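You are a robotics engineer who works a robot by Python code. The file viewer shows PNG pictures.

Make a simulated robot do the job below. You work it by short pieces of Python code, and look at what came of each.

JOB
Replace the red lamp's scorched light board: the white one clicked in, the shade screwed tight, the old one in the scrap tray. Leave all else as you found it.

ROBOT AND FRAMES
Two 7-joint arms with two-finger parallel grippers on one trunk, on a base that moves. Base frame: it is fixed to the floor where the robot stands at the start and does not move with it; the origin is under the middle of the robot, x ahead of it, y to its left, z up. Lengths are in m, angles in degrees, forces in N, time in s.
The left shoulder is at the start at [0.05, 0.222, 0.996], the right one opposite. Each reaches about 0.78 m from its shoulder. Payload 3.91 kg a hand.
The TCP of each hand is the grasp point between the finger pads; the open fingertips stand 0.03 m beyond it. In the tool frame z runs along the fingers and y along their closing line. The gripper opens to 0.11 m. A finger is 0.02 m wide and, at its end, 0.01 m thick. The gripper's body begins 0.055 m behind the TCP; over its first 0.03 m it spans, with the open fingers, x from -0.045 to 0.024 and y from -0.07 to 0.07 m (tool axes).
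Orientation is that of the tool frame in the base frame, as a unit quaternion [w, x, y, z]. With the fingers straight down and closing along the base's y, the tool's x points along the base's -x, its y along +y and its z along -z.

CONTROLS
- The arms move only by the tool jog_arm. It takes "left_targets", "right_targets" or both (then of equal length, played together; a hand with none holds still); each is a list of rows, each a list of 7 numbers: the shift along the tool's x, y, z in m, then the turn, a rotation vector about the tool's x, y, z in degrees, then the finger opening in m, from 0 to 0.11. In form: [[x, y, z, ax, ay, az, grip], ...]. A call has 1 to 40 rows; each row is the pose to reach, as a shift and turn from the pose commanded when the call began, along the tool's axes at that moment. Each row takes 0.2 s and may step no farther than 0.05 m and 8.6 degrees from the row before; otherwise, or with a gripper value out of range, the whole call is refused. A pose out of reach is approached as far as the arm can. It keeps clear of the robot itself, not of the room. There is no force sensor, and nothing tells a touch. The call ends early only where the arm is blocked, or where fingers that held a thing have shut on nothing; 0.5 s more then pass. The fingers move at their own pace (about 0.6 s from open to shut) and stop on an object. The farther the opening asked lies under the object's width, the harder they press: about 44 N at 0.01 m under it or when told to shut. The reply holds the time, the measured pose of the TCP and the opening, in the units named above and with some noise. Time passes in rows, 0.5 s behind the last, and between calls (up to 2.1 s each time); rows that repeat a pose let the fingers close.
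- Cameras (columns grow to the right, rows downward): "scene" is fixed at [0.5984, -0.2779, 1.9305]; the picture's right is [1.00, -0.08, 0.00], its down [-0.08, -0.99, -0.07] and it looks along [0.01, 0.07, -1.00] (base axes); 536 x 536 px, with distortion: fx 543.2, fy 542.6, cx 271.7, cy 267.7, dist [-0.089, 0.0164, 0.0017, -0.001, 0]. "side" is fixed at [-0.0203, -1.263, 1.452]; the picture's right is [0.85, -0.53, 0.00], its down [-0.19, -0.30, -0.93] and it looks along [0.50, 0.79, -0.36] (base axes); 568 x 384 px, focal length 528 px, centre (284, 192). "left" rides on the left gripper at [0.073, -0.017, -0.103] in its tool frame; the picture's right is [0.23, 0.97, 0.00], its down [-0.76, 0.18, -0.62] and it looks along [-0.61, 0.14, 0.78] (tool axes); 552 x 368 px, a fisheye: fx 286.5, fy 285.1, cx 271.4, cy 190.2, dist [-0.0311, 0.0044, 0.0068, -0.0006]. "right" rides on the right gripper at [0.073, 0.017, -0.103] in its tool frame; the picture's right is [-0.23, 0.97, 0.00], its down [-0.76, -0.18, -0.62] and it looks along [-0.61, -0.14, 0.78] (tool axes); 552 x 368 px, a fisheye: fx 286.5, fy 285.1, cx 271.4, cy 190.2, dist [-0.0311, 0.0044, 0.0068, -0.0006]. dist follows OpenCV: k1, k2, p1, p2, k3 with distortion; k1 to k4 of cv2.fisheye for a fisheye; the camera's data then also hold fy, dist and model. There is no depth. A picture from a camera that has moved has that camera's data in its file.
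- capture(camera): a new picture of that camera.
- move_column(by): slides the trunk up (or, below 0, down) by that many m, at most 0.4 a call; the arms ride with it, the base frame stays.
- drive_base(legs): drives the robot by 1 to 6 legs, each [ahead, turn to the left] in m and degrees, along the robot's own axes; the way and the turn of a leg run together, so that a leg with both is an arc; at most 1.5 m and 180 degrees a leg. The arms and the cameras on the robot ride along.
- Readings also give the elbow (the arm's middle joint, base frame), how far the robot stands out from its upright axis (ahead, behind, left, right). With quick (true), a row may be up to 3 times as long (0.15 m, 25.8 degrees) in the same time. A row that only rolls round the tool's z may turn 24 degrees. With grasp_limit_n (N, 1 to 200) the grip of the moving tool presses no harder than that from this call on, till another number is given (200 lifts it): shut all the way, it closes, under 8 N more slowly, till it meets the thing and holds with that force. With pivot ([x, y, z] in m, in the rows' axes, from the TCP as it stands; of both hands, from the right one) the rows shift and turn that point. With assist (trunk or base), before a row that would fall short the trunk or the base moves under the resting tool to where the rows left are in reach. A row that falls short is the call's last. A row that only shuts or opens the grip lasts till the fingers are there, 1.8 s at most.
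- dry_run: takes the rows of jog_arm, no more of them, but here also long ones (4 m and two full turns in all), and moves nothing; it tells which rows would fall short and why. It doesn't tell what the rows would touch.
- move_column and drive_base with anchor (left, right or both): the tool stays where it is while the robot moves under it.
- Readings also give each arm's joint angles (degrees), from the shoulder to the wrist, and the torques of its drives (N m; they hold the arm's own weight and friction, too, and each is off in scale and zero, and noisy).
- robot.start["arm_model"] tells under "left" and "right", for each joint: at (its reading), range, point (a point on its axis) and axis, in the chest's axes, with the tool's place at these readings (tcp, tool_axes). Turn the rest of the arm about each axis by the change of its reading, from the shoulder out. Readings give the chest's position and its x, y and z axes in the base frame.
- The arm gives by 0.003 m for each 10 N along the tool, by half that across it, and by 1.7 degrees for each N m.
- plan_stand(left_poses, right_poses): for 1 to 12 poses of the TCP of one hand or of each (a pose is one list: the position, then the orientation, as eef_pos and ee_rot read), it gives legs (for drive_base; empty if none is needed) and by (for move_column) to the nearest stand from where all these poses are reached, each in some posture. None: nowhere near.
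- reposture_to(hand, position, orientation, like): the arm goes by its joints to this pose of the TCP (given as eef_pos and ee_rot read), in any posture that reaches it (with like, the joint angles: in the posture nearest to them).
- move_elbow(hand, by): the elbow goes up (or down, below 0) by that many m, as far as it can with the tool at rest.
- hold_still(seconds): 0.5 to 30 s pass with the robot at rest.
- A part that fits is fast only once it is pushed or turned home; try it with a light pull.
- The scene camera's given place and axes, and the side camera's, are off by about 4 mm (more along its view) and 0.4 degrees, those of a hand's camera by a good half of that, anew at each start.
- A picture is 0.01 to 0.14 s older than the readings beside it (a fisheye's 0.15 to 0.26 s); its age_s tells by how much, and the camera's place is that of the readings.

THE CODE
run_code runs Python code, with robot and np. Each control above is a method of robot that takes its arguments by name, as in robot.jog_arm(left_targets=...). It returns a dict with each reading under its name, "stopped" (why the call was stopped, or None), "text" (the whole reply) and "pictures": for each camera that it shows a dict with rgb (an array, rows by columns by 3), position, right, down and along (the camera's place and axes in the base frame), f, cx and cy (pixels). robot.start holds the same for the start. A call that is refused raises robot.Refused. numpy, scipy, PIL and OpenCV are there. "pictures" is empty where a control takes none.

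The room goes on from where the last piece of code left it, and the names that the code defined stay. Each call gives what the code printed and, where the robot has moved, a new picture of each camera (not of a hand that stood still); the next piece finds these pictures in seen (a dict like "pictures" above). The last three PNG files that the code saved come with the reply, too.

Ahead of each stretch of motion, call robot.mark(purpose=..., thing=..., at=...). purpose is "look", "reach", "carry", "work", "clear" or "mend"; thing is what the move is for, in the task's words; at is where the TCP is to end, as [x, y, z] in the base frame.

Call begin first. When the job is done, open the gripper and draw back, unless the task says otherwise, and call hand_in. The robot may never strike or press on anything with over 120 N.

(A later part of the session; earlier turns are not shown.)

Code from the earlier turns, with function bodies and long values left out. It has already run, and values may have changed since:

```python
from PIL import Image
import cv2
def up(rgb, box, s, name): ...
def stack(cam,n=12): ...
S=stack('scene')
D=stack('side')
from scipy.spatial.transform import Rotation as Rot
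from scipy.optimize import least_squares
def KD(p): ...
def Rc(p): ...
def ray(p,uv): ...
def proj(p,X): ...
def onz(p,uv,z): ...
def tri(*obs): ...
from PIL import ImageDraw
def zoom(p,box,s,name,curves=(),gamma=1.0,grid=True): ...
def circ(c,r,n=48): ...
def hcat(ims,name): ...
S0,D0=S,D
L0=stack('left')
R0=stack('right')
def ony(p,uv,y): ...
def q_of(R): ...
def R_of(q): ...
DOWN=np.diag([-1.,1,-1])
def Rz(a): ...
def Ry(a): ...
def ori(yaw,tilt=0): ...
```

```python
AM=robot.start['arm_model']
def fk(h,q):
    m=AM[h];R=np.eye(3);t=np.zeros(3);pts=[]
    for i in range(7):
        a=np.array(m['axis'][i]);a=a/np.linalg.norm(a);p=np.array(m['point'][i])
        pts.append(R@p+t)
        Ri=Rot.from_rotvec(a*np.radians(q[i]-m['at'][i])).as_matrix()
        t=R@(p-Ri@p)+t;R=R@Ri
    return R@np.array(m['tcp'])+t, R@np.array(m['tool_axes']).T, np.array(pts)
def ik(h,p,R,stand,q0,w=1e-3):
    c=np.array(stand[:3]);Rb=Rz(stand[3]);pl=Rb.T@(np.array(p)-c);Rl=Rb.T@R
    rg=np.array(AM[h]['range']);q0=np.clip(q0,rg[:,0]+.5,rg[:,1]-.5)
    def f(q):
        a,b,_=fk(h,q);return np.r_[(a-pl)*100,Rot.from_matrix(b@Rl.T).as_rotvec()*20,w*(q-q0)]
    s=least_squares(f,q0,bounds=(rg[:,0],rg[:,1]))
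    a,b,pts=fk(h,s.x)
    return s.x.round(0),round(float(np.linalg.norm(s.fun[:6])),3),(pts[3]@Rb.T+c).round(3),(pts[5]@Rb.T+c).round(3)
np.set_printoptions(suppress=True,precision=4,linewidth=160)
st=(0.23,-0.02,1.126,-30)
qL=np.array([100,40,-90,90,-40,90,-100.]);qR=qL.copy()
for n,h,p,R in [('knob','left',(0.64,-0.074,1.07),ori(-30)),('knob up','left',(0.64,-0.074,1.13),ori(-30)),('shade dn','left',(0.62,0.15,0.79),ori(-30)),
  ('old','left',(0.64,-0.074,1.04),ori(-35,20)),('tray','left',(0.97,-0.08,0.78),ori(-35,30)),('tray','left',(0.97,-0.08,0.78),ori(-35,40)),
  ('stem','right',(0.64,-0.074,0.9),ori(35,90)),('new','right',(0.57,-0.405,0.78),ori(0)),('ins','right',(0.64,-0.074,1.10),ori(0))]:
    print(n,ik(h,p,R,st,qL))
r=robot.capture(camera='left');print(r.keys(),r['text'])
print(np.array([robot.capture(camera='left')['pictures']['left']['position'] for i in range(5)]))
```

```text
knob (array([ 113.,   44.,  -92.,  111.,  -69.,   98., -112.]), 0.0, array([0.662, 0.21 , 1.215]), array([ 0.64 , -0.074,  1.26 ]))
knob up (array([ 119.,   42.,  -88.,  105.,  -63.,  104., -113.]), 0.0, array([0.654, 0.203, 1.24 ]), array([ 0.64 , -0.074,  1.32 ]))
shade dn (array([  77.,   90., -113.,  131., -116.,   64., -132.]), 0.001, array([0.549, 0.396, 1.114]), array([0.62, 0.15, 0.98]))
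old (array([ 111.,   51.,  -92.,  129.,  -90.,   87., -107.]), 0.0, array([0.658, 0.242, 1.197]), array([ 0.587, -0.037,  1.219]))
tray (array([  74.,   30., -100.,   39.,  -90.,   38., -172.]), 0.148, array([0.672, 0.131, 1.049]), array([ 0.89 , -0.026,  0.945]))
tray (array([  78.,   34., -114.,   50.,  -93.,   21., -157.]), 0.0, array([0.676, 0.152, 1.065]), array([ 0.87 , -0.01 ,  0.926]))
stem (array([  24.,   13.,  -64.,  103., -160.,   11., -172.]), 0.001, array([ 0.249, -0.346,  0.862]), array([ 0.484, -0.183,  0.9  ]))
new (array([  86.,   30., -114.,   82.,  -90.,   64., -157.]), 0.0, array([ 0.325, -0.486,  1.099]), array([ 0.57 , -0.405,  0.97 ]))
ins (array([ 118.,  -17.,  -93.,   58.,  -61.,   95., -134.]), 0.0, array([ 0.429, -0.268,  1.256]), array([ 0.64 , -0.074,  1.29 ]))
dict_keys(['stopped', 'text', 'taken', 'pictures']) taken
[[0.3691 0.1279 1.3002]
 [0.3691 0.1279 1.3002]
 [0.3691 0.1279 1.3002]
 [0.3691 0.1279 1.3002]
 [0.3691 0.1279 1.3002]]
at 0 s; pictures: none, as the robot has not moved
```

```python
robot.mark(purpose='reach',thing='shade of the red lamp',at=[0.685,-0.12,1.327])
r=robot.move_column(by=0.13);print(r['text'])
r=robot.drive_base(legs=[[0.15,0],[0.085,-30]]);print(r['text'])
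```

```text
t: 2.1
left_eef_pos: [0.4422, 0.1445, 1.3269]
left_ee_rot: [0.001, 0.0, 1.0, 0.0]
left_gripper_width: 0.1099
left_joint angles: [151.0, 5.7, -139.7, 42.9, -24.8, 115.0, -156.1]
left_joint torques: [8.61, 0.65, 1.8, -6.11, 0.19, 0.05, 0.21]
left_elbow: [0.2063, 0.2386, 1.3774]
right_eef_pos: [0.3674, -0.1695, 1.2597]
right_ee_rot: [0.0, 0.001, 1.0, 0.001]
right_gripper_width: 0.1101
right_joint angles: [138.8, 35.3, -94.7, 85.8, -49.7, 115.0, -121.8]
right_joint torques: [10.56, -2.96, 4.39, -3.68, -0.05, 0.13, -0.09]
right_elbow: [0.2187, -0.3763, 1.3136]
trunk travel left (down, up): [-0.368, 0.115]
robot x, y, heading: [-0.002, 0.0032, -0.1]
stands out: [0.488, 0.293, 0.31, 0.443]
chest position: [-0.0001, -0.0008, 1.125]
chest axes: [[1.0, 0.0, -0.0001], [0.0, 1.0, 0.0001], [0.0001, -0.0001, 1.0]]
t: 9.1
left_eef_pos: [0.6862, -0.0984, 1.3281]
left_ee_rot: [0.0, 0.241, 0.971, -0.001]
left_gripper_width: 0.1099
left_joint angles: [150.9, 5.6, -139.6, 42.7, -24.8, 115.1, -156.1]
left_joint torques: [9.24, 0.69, 1.75, -5.44, 0.09, 0.03, 0.29]
left_elbow: [0.5246, 0.096, 1.3795]
right_eef_pos: [0.4734, -0.3405, 1.2604]
right_ee_rot: [0.0, 0.241, 0.971, 0.0]
right_gripper_width: 0.1101
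right_joint angles: [138.8, 35.1, -94.6, 85.6, -49.7, 115.1, -121.8]
right_joint torques: [9.96, -2.39, 4.22, -3.29, -0.14, 0.04, -0.03]
right_elbow: [0.2454, -0.4549, 1.3162]
trunk travel left (down, up): [-0.368, 0.115]
robot x, y, heading: [0.2282, -0.0198, -27.8]
stands out: [0.488, 0.293, 0.31, 0.442]
chest position: [0.2283, -0.0184, 1.1247]
chest axes: [[0.884, -0.4676, 0.0], [0.4676, 0.884, 0.0], [0.0, 0.0, 1.0]]
stopped in leg 2: the robot was blocked (the scanner: something stands in the base's way); the commanded pose is now the measured one
at 9 s; pictures: scene, right, left, side
```

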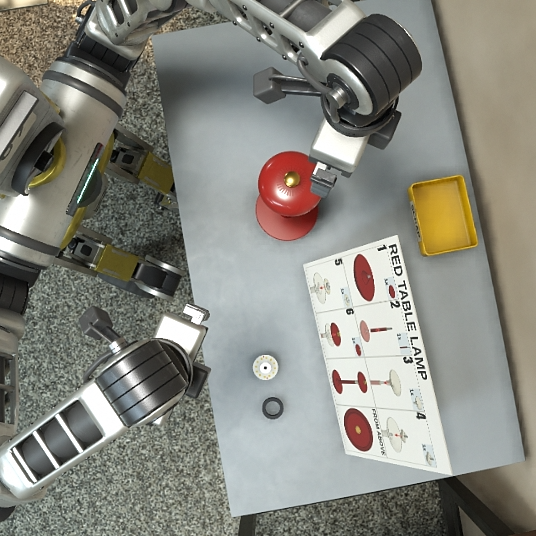

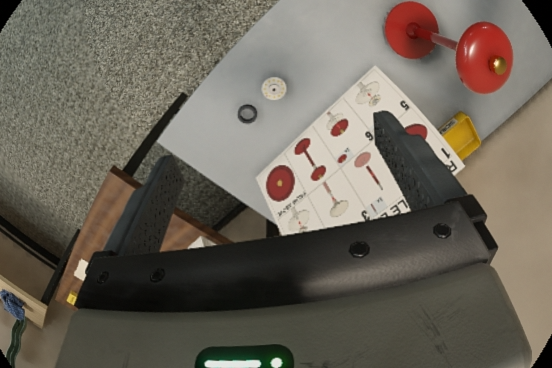

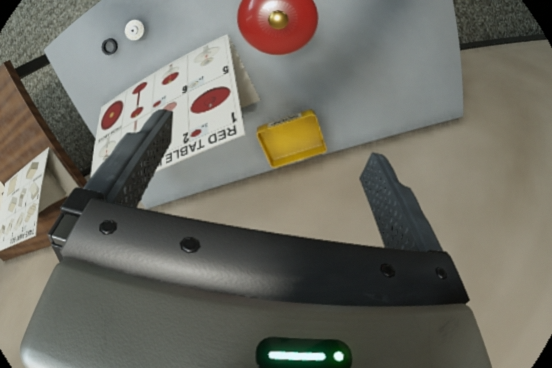

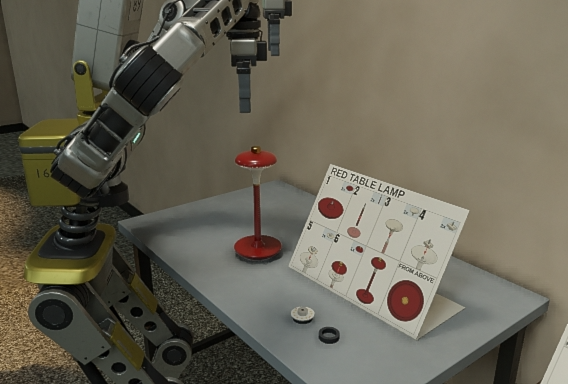

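```python
last=r
L1=stack('left',8);R1=stack('right',8)
hcat([zoom(L1,(90,0,340,150),6,None)],'a.png')
hcat([zoom(R1,(360,0,530,180),7,None)],'b.png')
hcat([zoom(R1,(225,65,305,190),8,None),zoom(S0,(295,225,405,275),8,None)],'c.png')
```

```text
at 9 s; pictures: a.png, b.png, c.png
```

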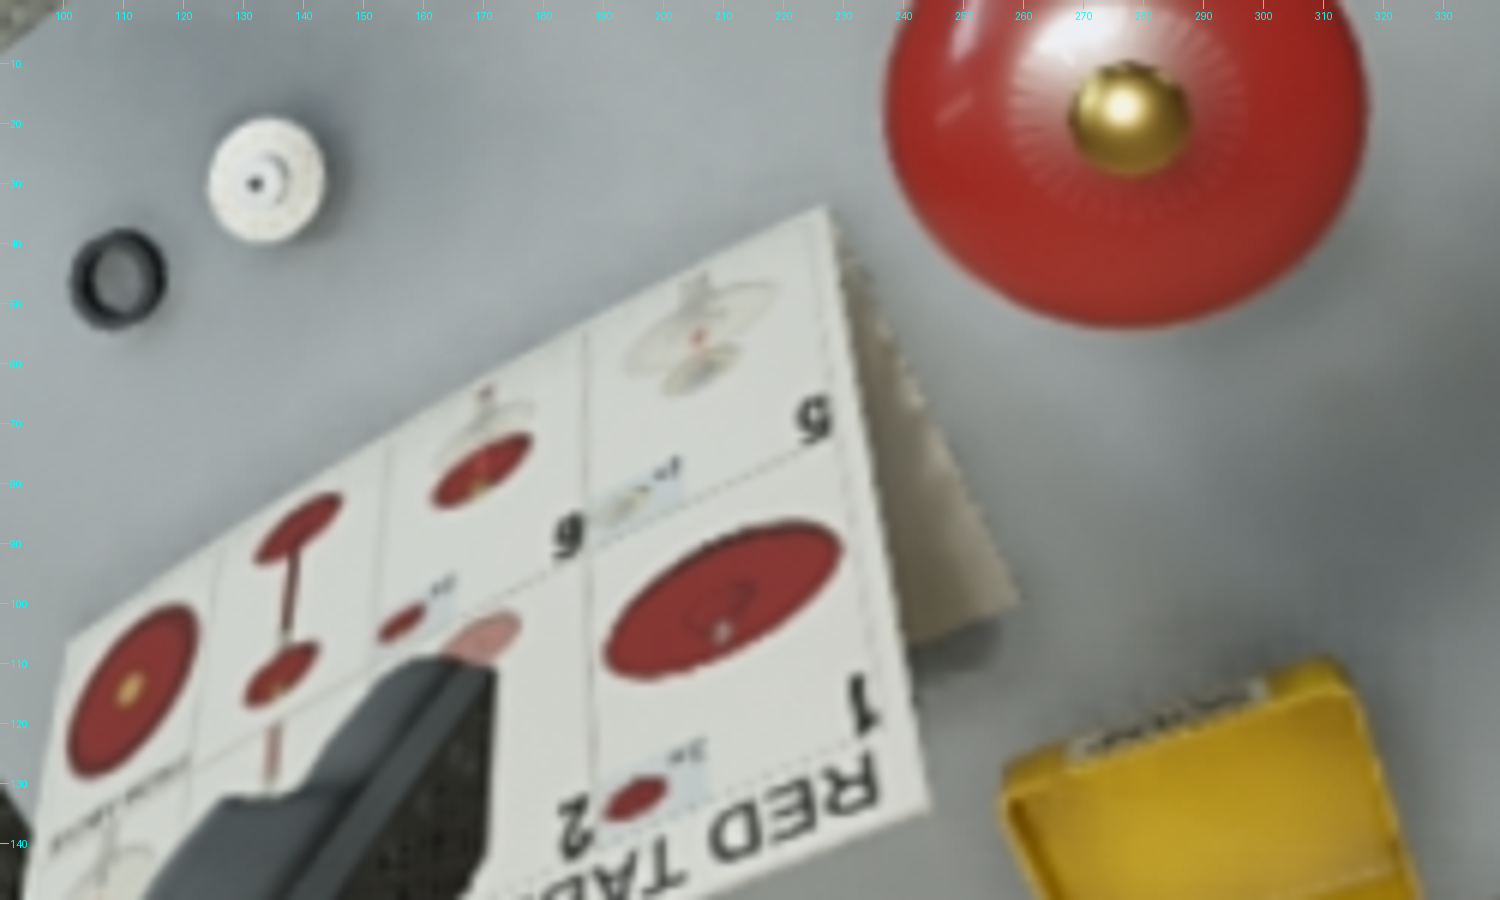

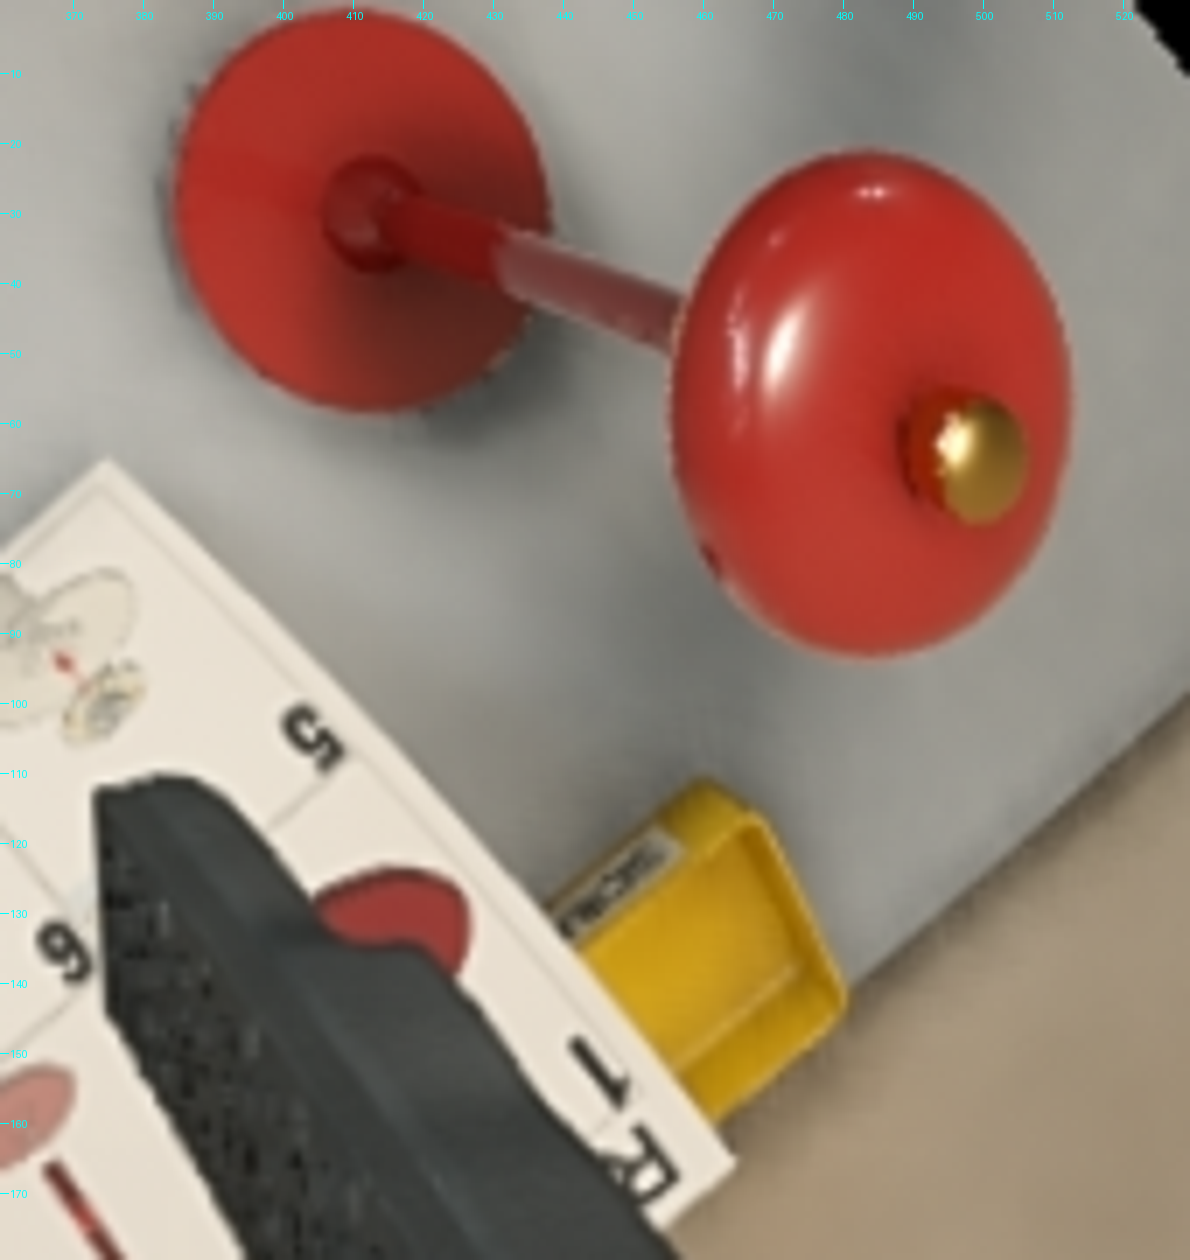

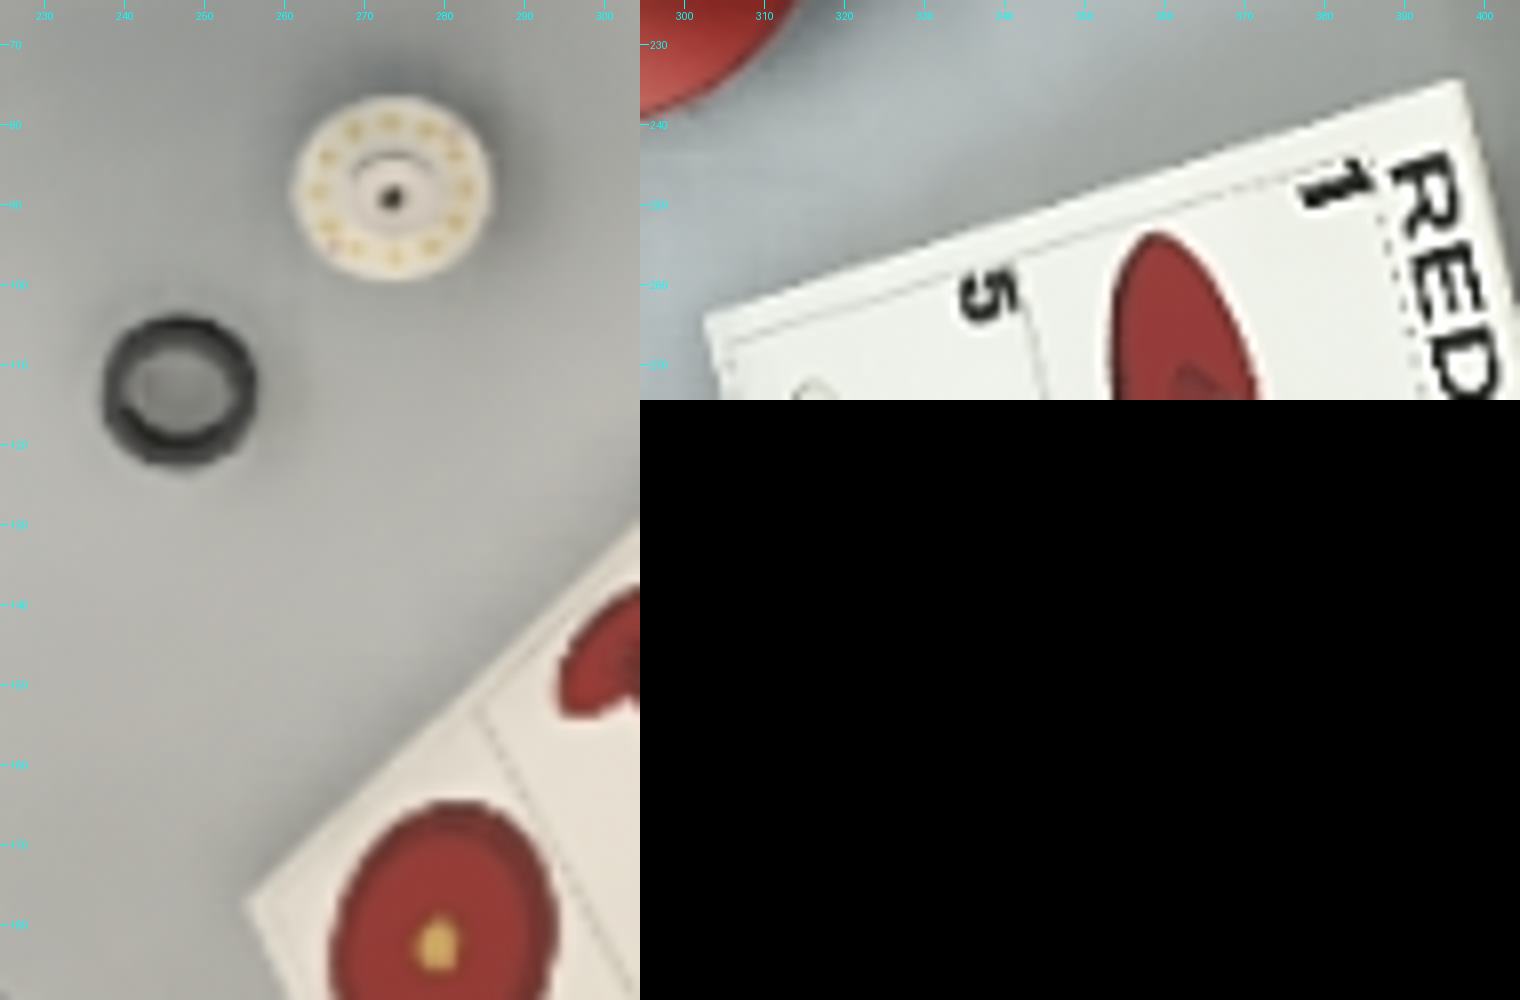

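```python
def orth(M):
    u,s,v=np.linalg.svd(M);return u@v
def nominal(h):
    s=1 if h=='left' else -1
    pos=np.array([0.073,-0.017*s,-0.103])
    Ms=[];ps=[]
    for rr,pp in ((robot.start,robot.start['pictures'][h]),(last,{'left':L1,'right':R1}[h])):
        Rt=R_of(rr[h+'_ee_rot']);Ms.append(Rc(pp)@Rt);ps.append(Rt.T@(pp['position']-rr[h+'_eef_pos']))
    print(ps,Ms)
    return pos,orth(np.mean(Ms,axis=0))
NOM={h:nominal(h) for h in ('left','right')}
def toolview(p,h,cal=None):
    q=dict(p);pos,M=(cal or NOM)[h];q['position']=pos;q['right'],q['down'],q['along']=M;return q
tips=[np.array([[x,y,z] for x in (-.01,0,.01) for y in (-.055,.055) for z in (0.03,0.02,0.01,0,-.01,-.02)])]
hcat([zoom(toolview(L1,'left'),(80,95,190,215),7,None,tips,gamma=.7),zoom(toolview(L1,'left'),(345,140,455,260),7,None,tips,gamma=.7)],'a.png')
hcat([zoom(toolview(R1,'right'),(95,140,205,260),7,None,tips,gamma=.7),zoom(toolview(R1,'right'),(360,95,470,215),7,None,tips,gamma=.7)],'b.png')
hcat([zoom(toolview(R0,'right'),(95,140,205,260),7,None,tips,gamma=.7),zoom(toolview(L0,'left'),(80,95,190,215),7,None,tips,gamma=.7)],'c.png')
```

```text
[array([ 0.0742, -0.0169, -0.1031]), array([ 0.0725, -0.0161, -0.1032])] [array([[ 0.2311,  0.9728, -0.0016],
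       [-0.7612,  0.1798, -0.6231],
       [-0.6059,  0.1453,  0.7822]]), array([[ 0.2293,  0.9733, -0.0014],
       [-0.7606,  0.1783, -0.6243],
       [-0.6073,  0.1442,  0.7812]])]
[array([ 0.0724,  0.0179, -0.1039]), array([ 0.0734,  0.0174, -0.1023])] [array([[-0.2276,  0.9738,  0.001 ],
       [-0.7614, -0.1774, -0.6237],
       [-0.6071, -0.1427,  0.7817]]), array([[-0.2279,  0.9736, -0.0005],
       [-0.7613, -0.1785, -0.6234],
       [-0.6071, -0.1418,  0.7819]])]
at 9 s; pictures: a.png, b.png, c.png
```

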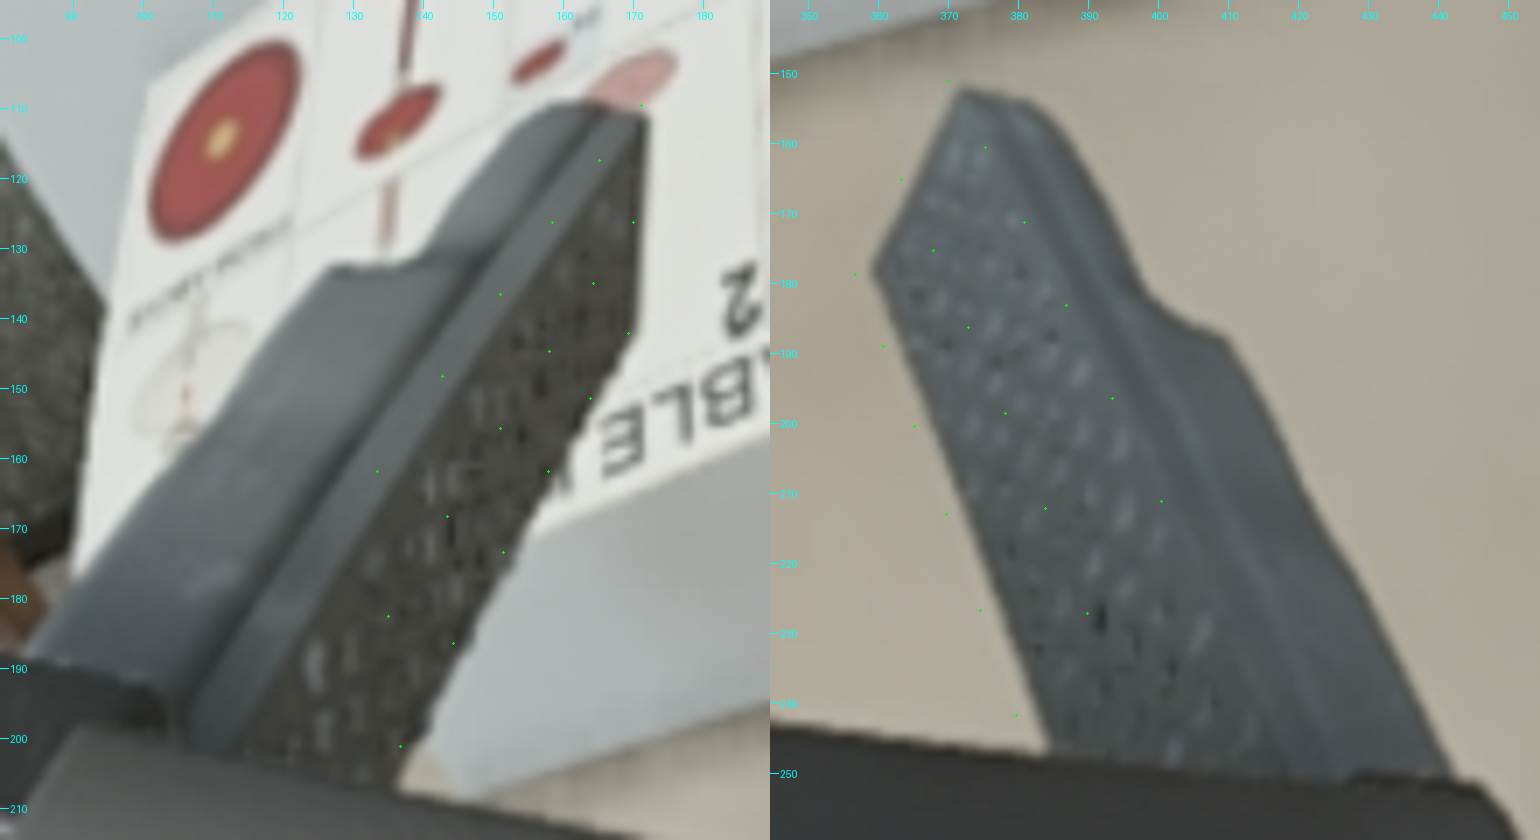

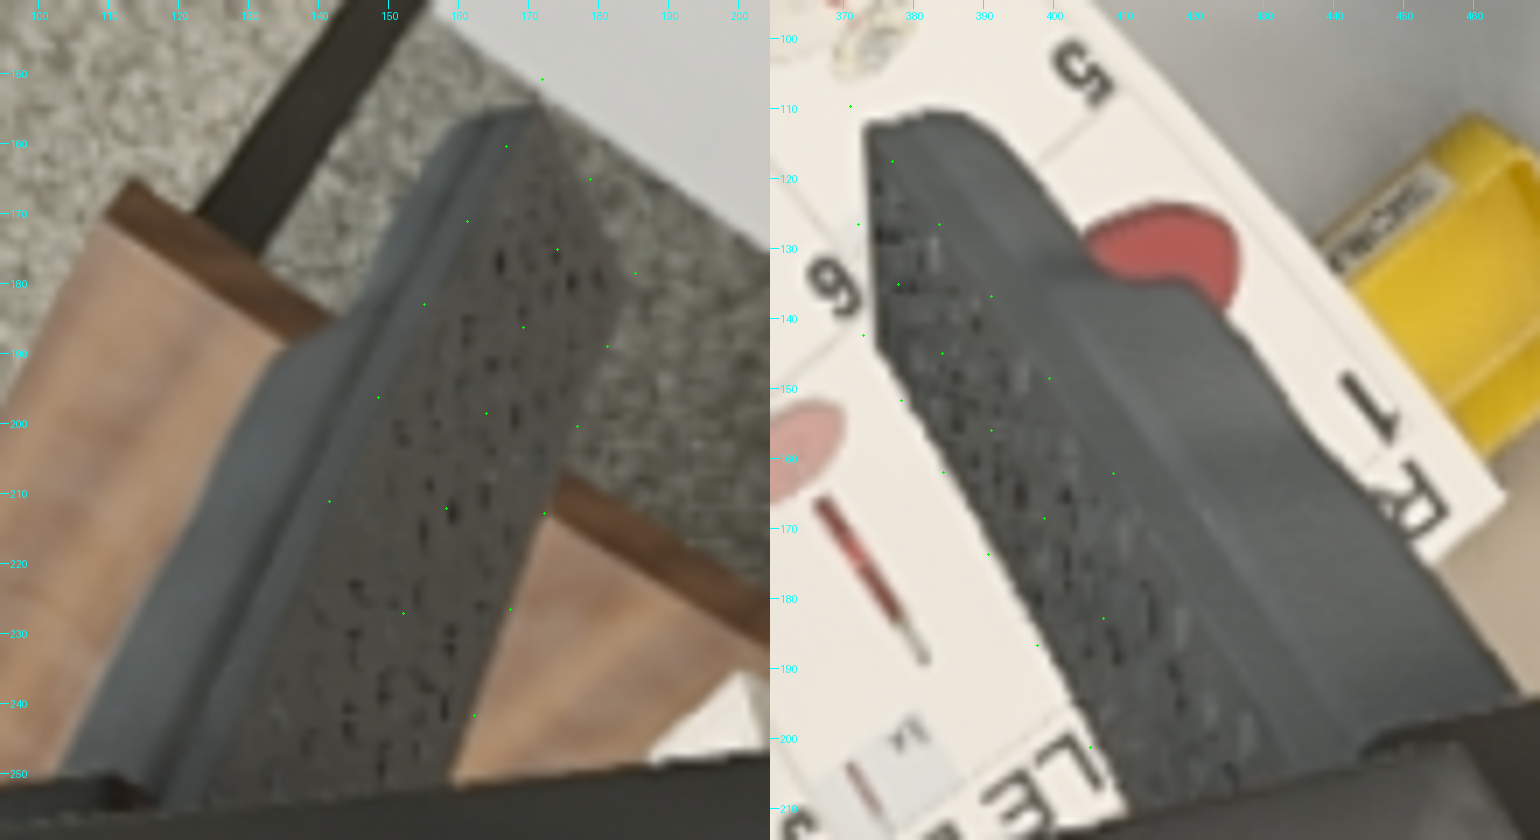

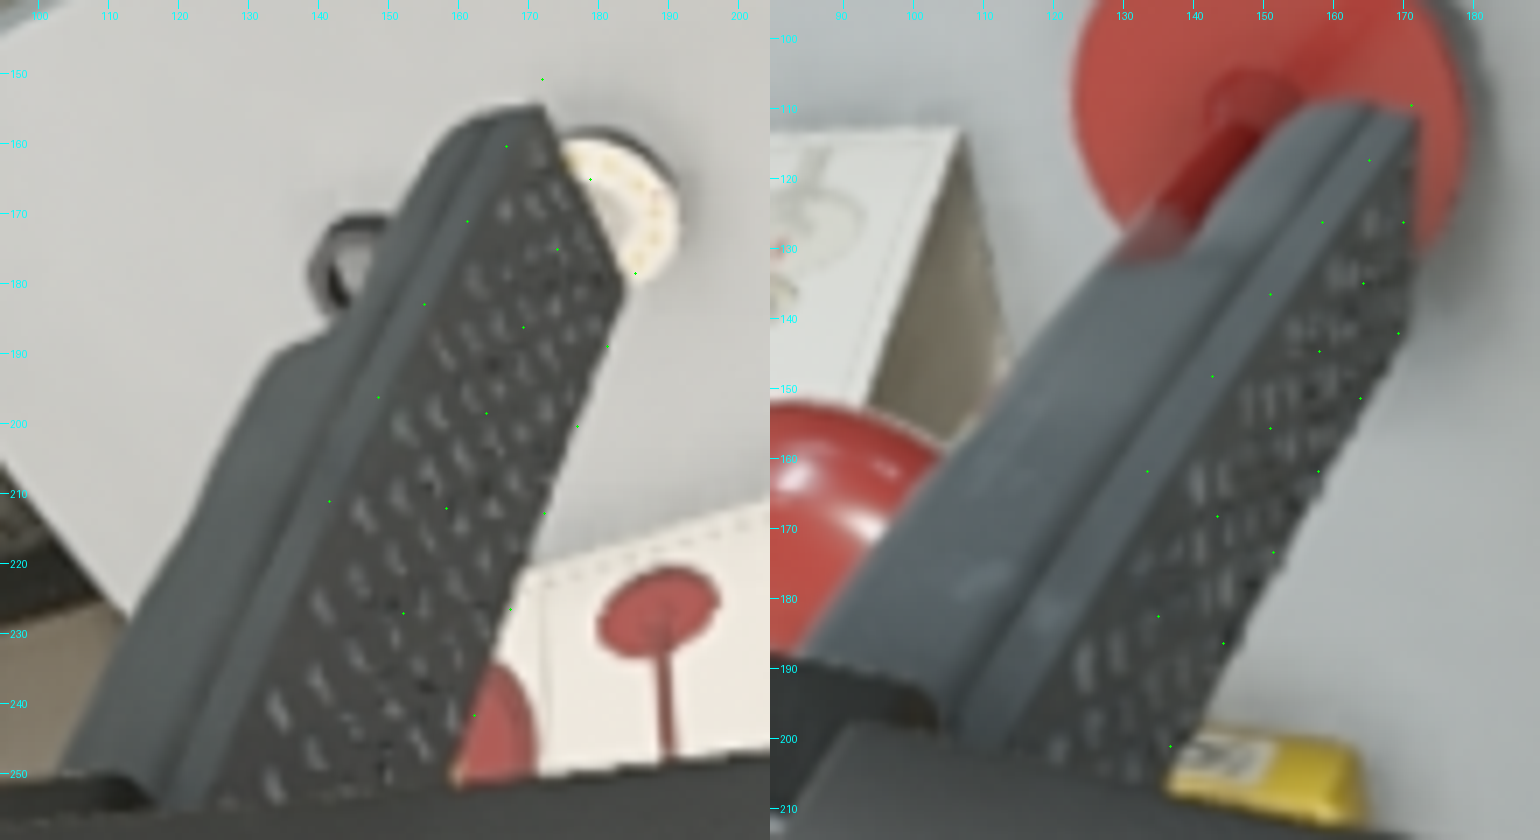

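```python
from scipy.ndimage import map_coordinates
def pose_from(p,h,rr=None):
    pos,M=NOM[h];Rt=orth(Rc(p).T@M);t=p['position']-Rt@pos
    if rr is not None:
        t=(t+np.array(rr[h+'_eef_pos']))/2;Rt=orth(Rt+R_of(rr[h+'_ee_rot']))
    return t,Rt
V={}
def addview(n,p,cam,rr=None):
    V[n]=dict(p=p,cam=cam,pose=pose_from(p,cam,rr) if cam in NOM else None)
addview('S',S0,'scene');addview('D',D0,'side');addview('L0',L0,'left',robot.start);addview('R0',R0,'right',robot.start);addview('L1',L1,'left',last);addview('R1',R1,'right',last)
OBS={'hole':{'S':(264.9,367.5),'D':(302,309.3),'L0':(34.3,72.7),'L1':(132,30.2),'R1':(273.5,89.3)},
 'cBL':{'S':(302.4,263.9),'D':(288.1,266.1),'L0':(106.7,112.4),'R0':(289.5,185.5),'L1':(227.1,33.5),'R1':(374.8,64.7)},
 'cBR':{'S':(345,453.5),'D':(416.3,339.3),'L1':(100.6,106.7),'R1':(254.7,177)},
 'cTL':{'S':(397.1,234.2),'D':(329.8,163.2),'L1':(244.7,134.5),'R1':(464.8,165.5)},
 'cTR':{'S':(452,475),'D':(469,210)},
 'gold':{'S':(357.9,429.3),'D':(404.3,300),'L1':(111.1,114.5),'R1':(279.2,182.8)},
 'ring':{'S':(272.4,407.7),'D':(328.7,334.8),'L0':(17,73.5),'L1':(109.2,46),'R1':(247,113.3)},
}
TIP={'left':[(1,-1,172.4,110.7),(-1,-1,170.8,142),(1,1,371.7,151.8),(-1,1,358.8,178)],'right':[(1,-1,171.9,154.3),(-1,-1,184,180.6),(1,1,372.6,112.2),(-1,1,374.6,144)]}
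def red(a):
    a=np.asarray(a,float);return a[...,0]-a[...,1]
def lum(a): return np.asarray(a,float).mean(2)
def edges(p,X,ch,w=4,thr=5,sign=-1):
    uv=proj(p,X);t=np.roll(uv,-1,0)-np.roll(uv,1,0);n=np.c_[t[:,1],-t[:,0]];n/=np.linalg.norm(n,axis=1)[:,None]
    if np.sum(n*(uv-uv.mean(0)))<0:n=-n
    I=ch(p['rgb']);s=np.arange(-w,w+.01,.1);out=[]
    for a,b in zip(uv,n):
        if not(w<a[0]<I.shape[1]-w-1 and w<a[1]<I.shape[0]-w-1):continue
        f=lambda s_:map_coordinates(I,[a[1]+s_*b[1],a[0]+s_*b[0]],order=1)
        g=(f(s+.8)-f(s-.8));g=np.abs(g) if sign==0 else sign*g;k=g.argmax()
        if g[k]>thr and 3<k<len(s)-4:
            m=(np.abs(s-s[k])<1.2)*np.maximum(g-g[k]*.6,0);out.append(a+b*(m@s)/m.sum())
    return np.array(out)
def camrays(p,uv):
    K,d=KD(p);a=np.array(uv,float).reshape(-1,1,2)
    if p.get('model')=='fisheye': n=cv2.fisheye.undistortPoints(a,K,np.array(d,float))
    else: n=cv2.undistortPoints(a,K,None if d is None else np.array(d,float))
    n=np.c_[n.reshape(-1,2),np.ones(len(a))];return n/np.linalg.norm(n,axis=1)[:,None]
def cres(p,rc,c,r):
    v=rc@Rc(p);o=p['position'];s=(c[2]-o[2])/v[:,2];X=o+v*s[:,None];d=X-c;rr=np.linalg.norm(d,axis=1);u=d/rr[:,None]
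    t=np.c_[-u[:,1],u[:,0],0*rr];n=np.cross(v,t);n/=np.linalg.norm(n,axis=1)[:,None]
    return (rr-r)*np.abs((n*u).sum(1))/np.abs(s)*p['f']
def fitc(p,c,r,ch,w=5,sign=-1,thr=8,fixr=False,sel=None):
    c=np.array(c,float)
    for ww in (w,3,2):
        e=edges(p,circ(c,r,72),ch,ww,thr,sign)
        if sel is not None: e=e[sel(e)]
        rc=camrays(p,e)
        s=least_squares(lambda x:cres(p,rc,np.r_[x[:2],c[2]],r if fixr else x[2]),[c[0],c[1],r],loss='cauchy',f_scale=.4,x_scale=.001)
        c[:2]=s.x[:2];r=r if fixr else s.x[2]
    k=np.abs(s.fun)<.6
    return c,r,e[k]
CIR={'base':{},'shade':{}}
for n in ('S','D','L0','R0','R1'):
    c,r_,e=fitc(V[n]['p'],(0.641,-0.073,0.763),0.0675,red);CIR['base'][n]=e;print(n,c,r_,len(e))
for n in ('S','L1'):
    c,r_,e=fitc(V[n]['p'],(0.641,-0.073,1.025),0.055,red);CIR['shade'][n]=e;print(n,c,r_,len(e))
C0={'base':[0.641,-0.073,0.763,.0675],'shade':[0.641,-0.073,1.025,.055]}
cams=['scene','side','left','right']
def mk(p,pos,M):
    q=dict(p);q['position']=pos;q['right'],q['down'],q['along']=M;return q
def rv(a): return Rot.from_rotvec(a).as_matrix()
def BA(verbose=True):
    global CAL,PT,CC,VP
    hv=[n for n in V if V[n]['pose'] is not None];pn=list(OBS);cn=list(CIR)
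    x0=np.r_[np.zeros(24+6*len(hv)),np.concatenate([tri(*[(V[v]['p'],uv) for v,uv in OBS[k].items()])[0] for k in pn]),np.concatenate([C0[k] for k in cn]),0.0097,0.055,0.03]
    RC={k:{v:camrays(V[v]['p'],e) for v,e in CIR[k].items()} for k in cn}
    def un(x):
        cal={}
        for i,c in enumerate(cams):
            pos,M=NOM[c] if c in NOM else ({'scene':S0,'side':D0}[c]['position'],orth(Rc({'scene':S0,'side':D0}[c])))
            cal[c]=(pos+M.T@x[6*i:6*i+3],rv(x[6*i+3:6*i+6])@M)
        vp={}
        for n,v in V.items():
            pos,M=cal[v['cam']]
            if v['pose'] is not None:
                j=24+6*hv.index(n);t=v['pose'][0]+x[j:j+3];Rt=rv(x[j+3:j+6])@v['pose'][1];pos,M=t+Rt@pos,M@Rt.T
            vp[n]=mk(v['p'],pos,M)
        j=24+6*len(hv);pt={k:x[j+3*i:j+3*i+3] for i,k in enumerate(pn)};j+=3*len(pn)
        cc={k:x[j+4*i:j+4*i+4] for i,k in enumerate(cn)}
        return cal,vp,pt,cc
    sg=np.r_[[.003,.003,.005,.005,.005,.005]*2,[.0015,.0015,.0025,.003,.003,.003]*2,[.0004,.0004,.0004,.001,.001,.001]*len(hv)]
    def f(x,show=False):
        cal,vp,pt,cc=un(x);res=[x[:len(sg)]/sg,(x[-3:]-[.01,.055,.03])/[.0005,.0004,.0005]]
        for k in pn:
            for v,uv in OBS[k].items():
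                e=proj(vp[v],pt[k])[0]-uv;res.append(e/.35)
                if show and np.abs(e).max()>.6:print(k,v,e)
        for k in cn:
            for v,rc in RC[k].items():
                e=cres(vp[v],rc,cc[k][:3],cc[k][3]);res.append(e/.35*np.sqrt(5/len(e)))
                if show and np.abs(e).mean()>.35:print(k,v,e.mean(),e.std())
        res.append((cc['base'][:2]-cc['shade'][:2])/.0005)
        for h in TIP:
            T=np.array(TIP[h]);e=proj(mk(L1,*cal[h]),np.c_[T[:,0]*x[-3],T[:,1]*x[-2],np.ones(4)*x[-1]])-T[:,2:];res.append(e.ravel()/.35)
            if show:print(h,e.ravel().round(1))
        return np.concatenate(res)
    s=least_squares(f,x0,x_scale=.001,loss='soft_l1',f_scale=2)
    CAL,VP,PT,CC=un(s.x);f(s.x,True)
    sd=np.sqrt(np.diag(np.linalg.inv(s.jac.T@s.jac)))
    print(s.x[:24].reshape(4,6),s.x[-3:]);print(PT);print(CC);print('sd',sd[-3-4*len(cn):])
BA()
```

```text
S [ 0.6478 -0.0692  0.763 ] 0.06828752824507518 46
D [ 0.6462 -0.0642  0.763 ] 0.06910061896457072 69
L0 [ 0.6376 -0.0763  0.763 ] 0.06754148215318359 53
R0 [ 0.6435 -0.0775  0.763 ] 0.06822146797686997 69
R1 [ 0.6421 -0.0812  0.763 ] 0.0678918232974544 62
S [ 0.6477 -0.0707  1.025 ] 0.05491186918966693 65
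L1 [ 0.641  -0.0775  1.025 ] 0.054275132310055284 47
left [ 0.1 -0.1 -0.2 -0.2 -0.1  0.   0.1  0.2]
right [-0.3 -0.2  0.5  0.2  0.1  0.2 -0.2 -0.2]
[[-0.0042  0.0018  0.0029  0.007   0.0014 -0.0004]
 [ 0.0009  0.0012  0.0003  0.0065 -0.0023 -0.0084]
 [-0.0012 -0.0004 -0.0004  0.0028 -0.0011 -0.0021]
 [-0.0001 -0.0006  0.0011 -0.0054  0.0007 -0.0013]] [0.0096 0.0552 0.0298]
{'hole': array([ 0.5666, -0.4148,  0.7596]), 'cBL': array([ 0.6666, -0.1994,  0.7412]), 'cBR': array([ 0.7244, -0.6179,  0.7393]), 'cTL': array([ 0.8181, -0.179 ,  1.0015]), 'cTR': array([ 0.8751, -0.5972,  1.    ]), 'gold': array([ 0.7483, -0.554 ,  0.7959]), 'ring': array([ 0.5754, -0.5045,  0.7415])}
{'base': array([ 0.6414, -0.0783,  0.7587,  0.0683]), 'shade': array([ 0.6415, -0.0781,  1.0204,  0.0548])}
sd [0.0011 0.0007 0.0018 0.0002 0.001  0.0006 0.0031 0.0004 0.0001 0.0003 0.0005]
at 9 s; pictures: none, as the robot has not moved
```

```python
AX=np.array([0.6414,-0.0782])
def ax(z): return np.r_[AX,z]
cv=[circ(ax(1.0405),.013,24),circ(ax(1.052),.013,24),circ(ax(1.0204),.0548),[ax(1.057)],circ(ax(.95),.0095,16),circ(ax(.78),.0095,16),circ(ax(.736),.065)]
hcat([zoom(VP['D'],(228,138,284,192),14,None,cv),zoom(VP['R1'],(450,15,520,100),10,None,cv)],'a.png')
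hcat([zoom(VP['D'],(228,138,284,192),14,None),zoom(VP['D'],(228,220,284,274),14,None,cv)],'b.png')
from scipy.spatial.transform import Slerp
CMD={h:[V[n]['pose'][0].copy(),V[n]['pose'][1].copy(),0.11] for h,n in (('left','L1'),('right','R1'))}
print(CMD)
def rows_of(h,path):
    p0,R0_,g=CMD[h];out=[];prev=np.zeros(3)
    for p,R,g in path:
        w=Rot.from_matrix(R0_.T@R).as_rotvec();a=np.linalg.norm(w)
        if a>1e-6:
            w=min([w/a*(a+2*np.pi*k) for k in (-1,0,1)],key=lambda v:np.linalg.norm(v-prev))
        prev=w;out.append([float(x) for x in np.r_[R0_.T@(np.array(p)-p0),np.degrees(w),g]])
    return out
def ease(n,a=.25):
    t=np.arange(1,n+1)/n;v=1/(1-a)
    return np.where(t<a,v*t*t/(2*a),np.where(t>1-a,1-v*(1-t)**2/(2*a),v*(t-a/2)))
def curve(h,pts,R,g,n,start=None,rs=(0,1)):
    from math import comb
    p0,Ra,g0=start or CMD[h];P=np.array([p0]+[np.array(p,float) for p in pts]);m=len(P)-1;out=[]
    if R is None:R=Ra
    if g is None:g=g0
    for s in ease(n):
        u=float(np.clip((s-rs[0])/(rs[1]-rs[0]),0,1))
        Rs=R(u) if callable(R) else Ra@rv(u*Rot.from_matrix(Ra.T@R).as_rotvec())
        out.append((sum(comb(m,i)*s**i*(1-s)**(m-i)*P[i] for i in range(m+1)),Rs,float(np.clip(g0+(g-g0)*s,0,.11))))
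    return out
def kw(L,R):
    k={}
    if L and R:
        n=max(len(L),len(R));L=L+[L[-1]]*(n-len(L));R=R+[R[-1]]*(n-len(R))
    if L:k['left_targets']=rows_of('left',L)
    if R:k['right_targets']=rows_of('right',R)
    return k
def dry(L=None,R=None):
    k=kw(L,R)
    for a,b in k.items():
        d=np.diff(np.vstack([np.zeros(7),b]),axis=0);print(a,len(b),'max step',np.linalg.norm(d[:,:3],axis=1).max().round(3),np.linalg.norm(d[:,3:6],axis=1).max().round(1))
    print(robot.dry_run(**k)['text'])
LOG=[]
def show(r):
    for h in ('left','right'):
        print(h,'pos',np.array(r[h+'_eef_pos']),'err mm',((r[h+'_eef_pos']-CMD[h][0])*1e3).round(1),'rot err',np.degrees(Rot.from_matrix(R_of(r[h+'_ee_rot'])@CMD[h][1].T).as_rotvec()).round(2),'w',r[h+'_gripper_width'])
        print('   q',r[h+'_joint angles'],'tq',r[h+'_joint torques'],'elbow',r[h+'_elbow'])
    print('t',r['t'],'chest',r['chest position'],'stopped',r['stopped'])
def go(L=None,R=None,**o):
    global last
    r=robot.jog_arm(**kw(L,R),**o);last=r
    if L:CMD['left']=[np.array(L[-1][0]),L[-1][1],L[-1][2]]
    if R:CMD['right']=[np.array(R[-1][0]),R[-1][1],R[-1][2]]
    LOG.append(({k:v for k,v in r.items() if k!='pictures'},{h:list(CMD[h]) for h in CMD}))
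    show(r)
    if r['stopped']: print(r['text']);raise RuntimeError('stopped')
    return r
RS=ori(35,60);PS=ax(0.86)-RS[:,2]*0.008
pre=PS-RS[:,2]*0.075
pR=curve('right',[[0.49,-0.27,1.02],pre],RS,0.06,16)
pL=curve('left',[ax(1.25),ax(1.125)],ori(-70),0.06,16)
dry(pL,pR)
st=(0.2283,-0.019,1.125,-27.85)
for h,path in (('left',pL),('right',pR)):
    q=np.array(last[h+'_joint angles'])
    for p,R,g in path[1::2]:
        o=ik(h,p,R,st,q);q=o[0];print(h,o)
```

```text
{'left': [array([ 0.6866, -0.0982,  1.3282]), array([[-0.8837,  0.468 , -0.0001],
       [ 0.468 ,  0.8837, -0.0021],
       [-0.0009, -0.0019, -1.    ]]), 0.11], 'right': [array([ 0.4734, -0.3402,  1.26  ]), array([[-0.8839,  0.4677,  0.0002],
       [ 0.4677,  0.8839,  0.0003],
       [-0.    ,  0.0004, -1.    ]]), 0.11]}
left_targets 16 max step 0.019 3.5
right_targets 16 max step 0.039 7.1
every row is in reach
left (array([ 152.,    7., -139.,   47.,  -25.,  113., -157.]), 0.0, array([0.521, 0.104, 1.381]), array([ 0.683, -0.096,  1.512]))
left (array([ 155.,   11., -138.,   58.,  -25.,  108., -158.]), 0.0, array([0.518, 0.128, 1.386]), array([ 0.673, -0.092,  1.491]))
left (array([ 157.,   15., -137.,   70.,  -27.,  101., -161.]), 0.0, array([0.518, 0.153, 1.387]), array([ 0.662, -0.087,  1.461]))
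left (array([ 158.,   19., -136.,   80.,  -29.,   95., -164.]), 0.0, array([0.522, 0.171, 1.385]), array([ 0.653, -0.083,  1.428]))
left (array([ 157.,   22., -135.,   89.,  -31.,   89., -168.]), 0.0, array([0.53 , 0.183, 1.379]), array([ 0.646, -0.08 ,  1.393]))
left (array([ 155.,   24., -135.,   96.,  -34.,   84., -172.]), 0.0, array([0.541, 0.191, 1.371]), array([ 0.643, -0.079,  1.355]))
left (array([ 151.,   28., -131.,  100.,  -40.,   81., -172.]), 0.0, array([0.561, 0.197, 1.355]), array([ 0.641, -0.078,  1.325]))
left (array([ 149.,   29., -130.,  102.,  -42.,   80., -172.]), 0.0, array([0.569, 0.199, 1.348]), array([ 0.641, -0.078,  1.315]))
right (array([ 138.,   38.,  -94.,   92.,  -51.,  110., -122.]), 0.0, array([ 0.239, -0.464,  1.307]), array([ 0.466, -0.335,  1.43 ]))
right (array([ 133.,   44.,  -93.,  107.,  -57.,   96., -122.]), 0.0, array([ 0.228, -0.486,  1.282]), array([ 0.447, -0.32 ,  1.37 ]))
right (array([ 126.,   48.,  -94.,  123.,  -69.,   79., -122.]), 0.0, array([ 0.226, -0.503,  1.251]), array([ 0.427, -0.3  ,  1.291]))
right (array([ 117.,   48.,  -97.,  134.,  -89.,   63., -119.]), 0.0, array([ 0.243, -0.511,  1.221]), array([ 0.416, -0.28 ,  1.213]))
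right (array([ 104.,   43., -101.,  138., -117.,   54., -113.]), 0.0, array([ 0.278, -0.512,  1.176]), array([ 0.415, -0.26 ,  1.137]))
right (array([  88.,   37., -103.,  135., -145.,   48., -112.]), 0.0, array([ 0.312, -0.5  ,  1.113]), array([ 0.425, -0.239,  1.065]))
right (array([  78.,   32., -104.,  128., -161.,   42., -114.]), 0.0, array([ 0.331, -0.482,  1.065]), array([ 0.441, -0.22 ,  1.013]))
right (array([  72.,   30., -101.,  124., -164.,   40., -119.]), 0.0, array([ 0.33 , -0.474,  1.039]), array([ 0.448, -0.214,  0.997]))
at 9 s; pictures: scene, side, a.png, b.png
```

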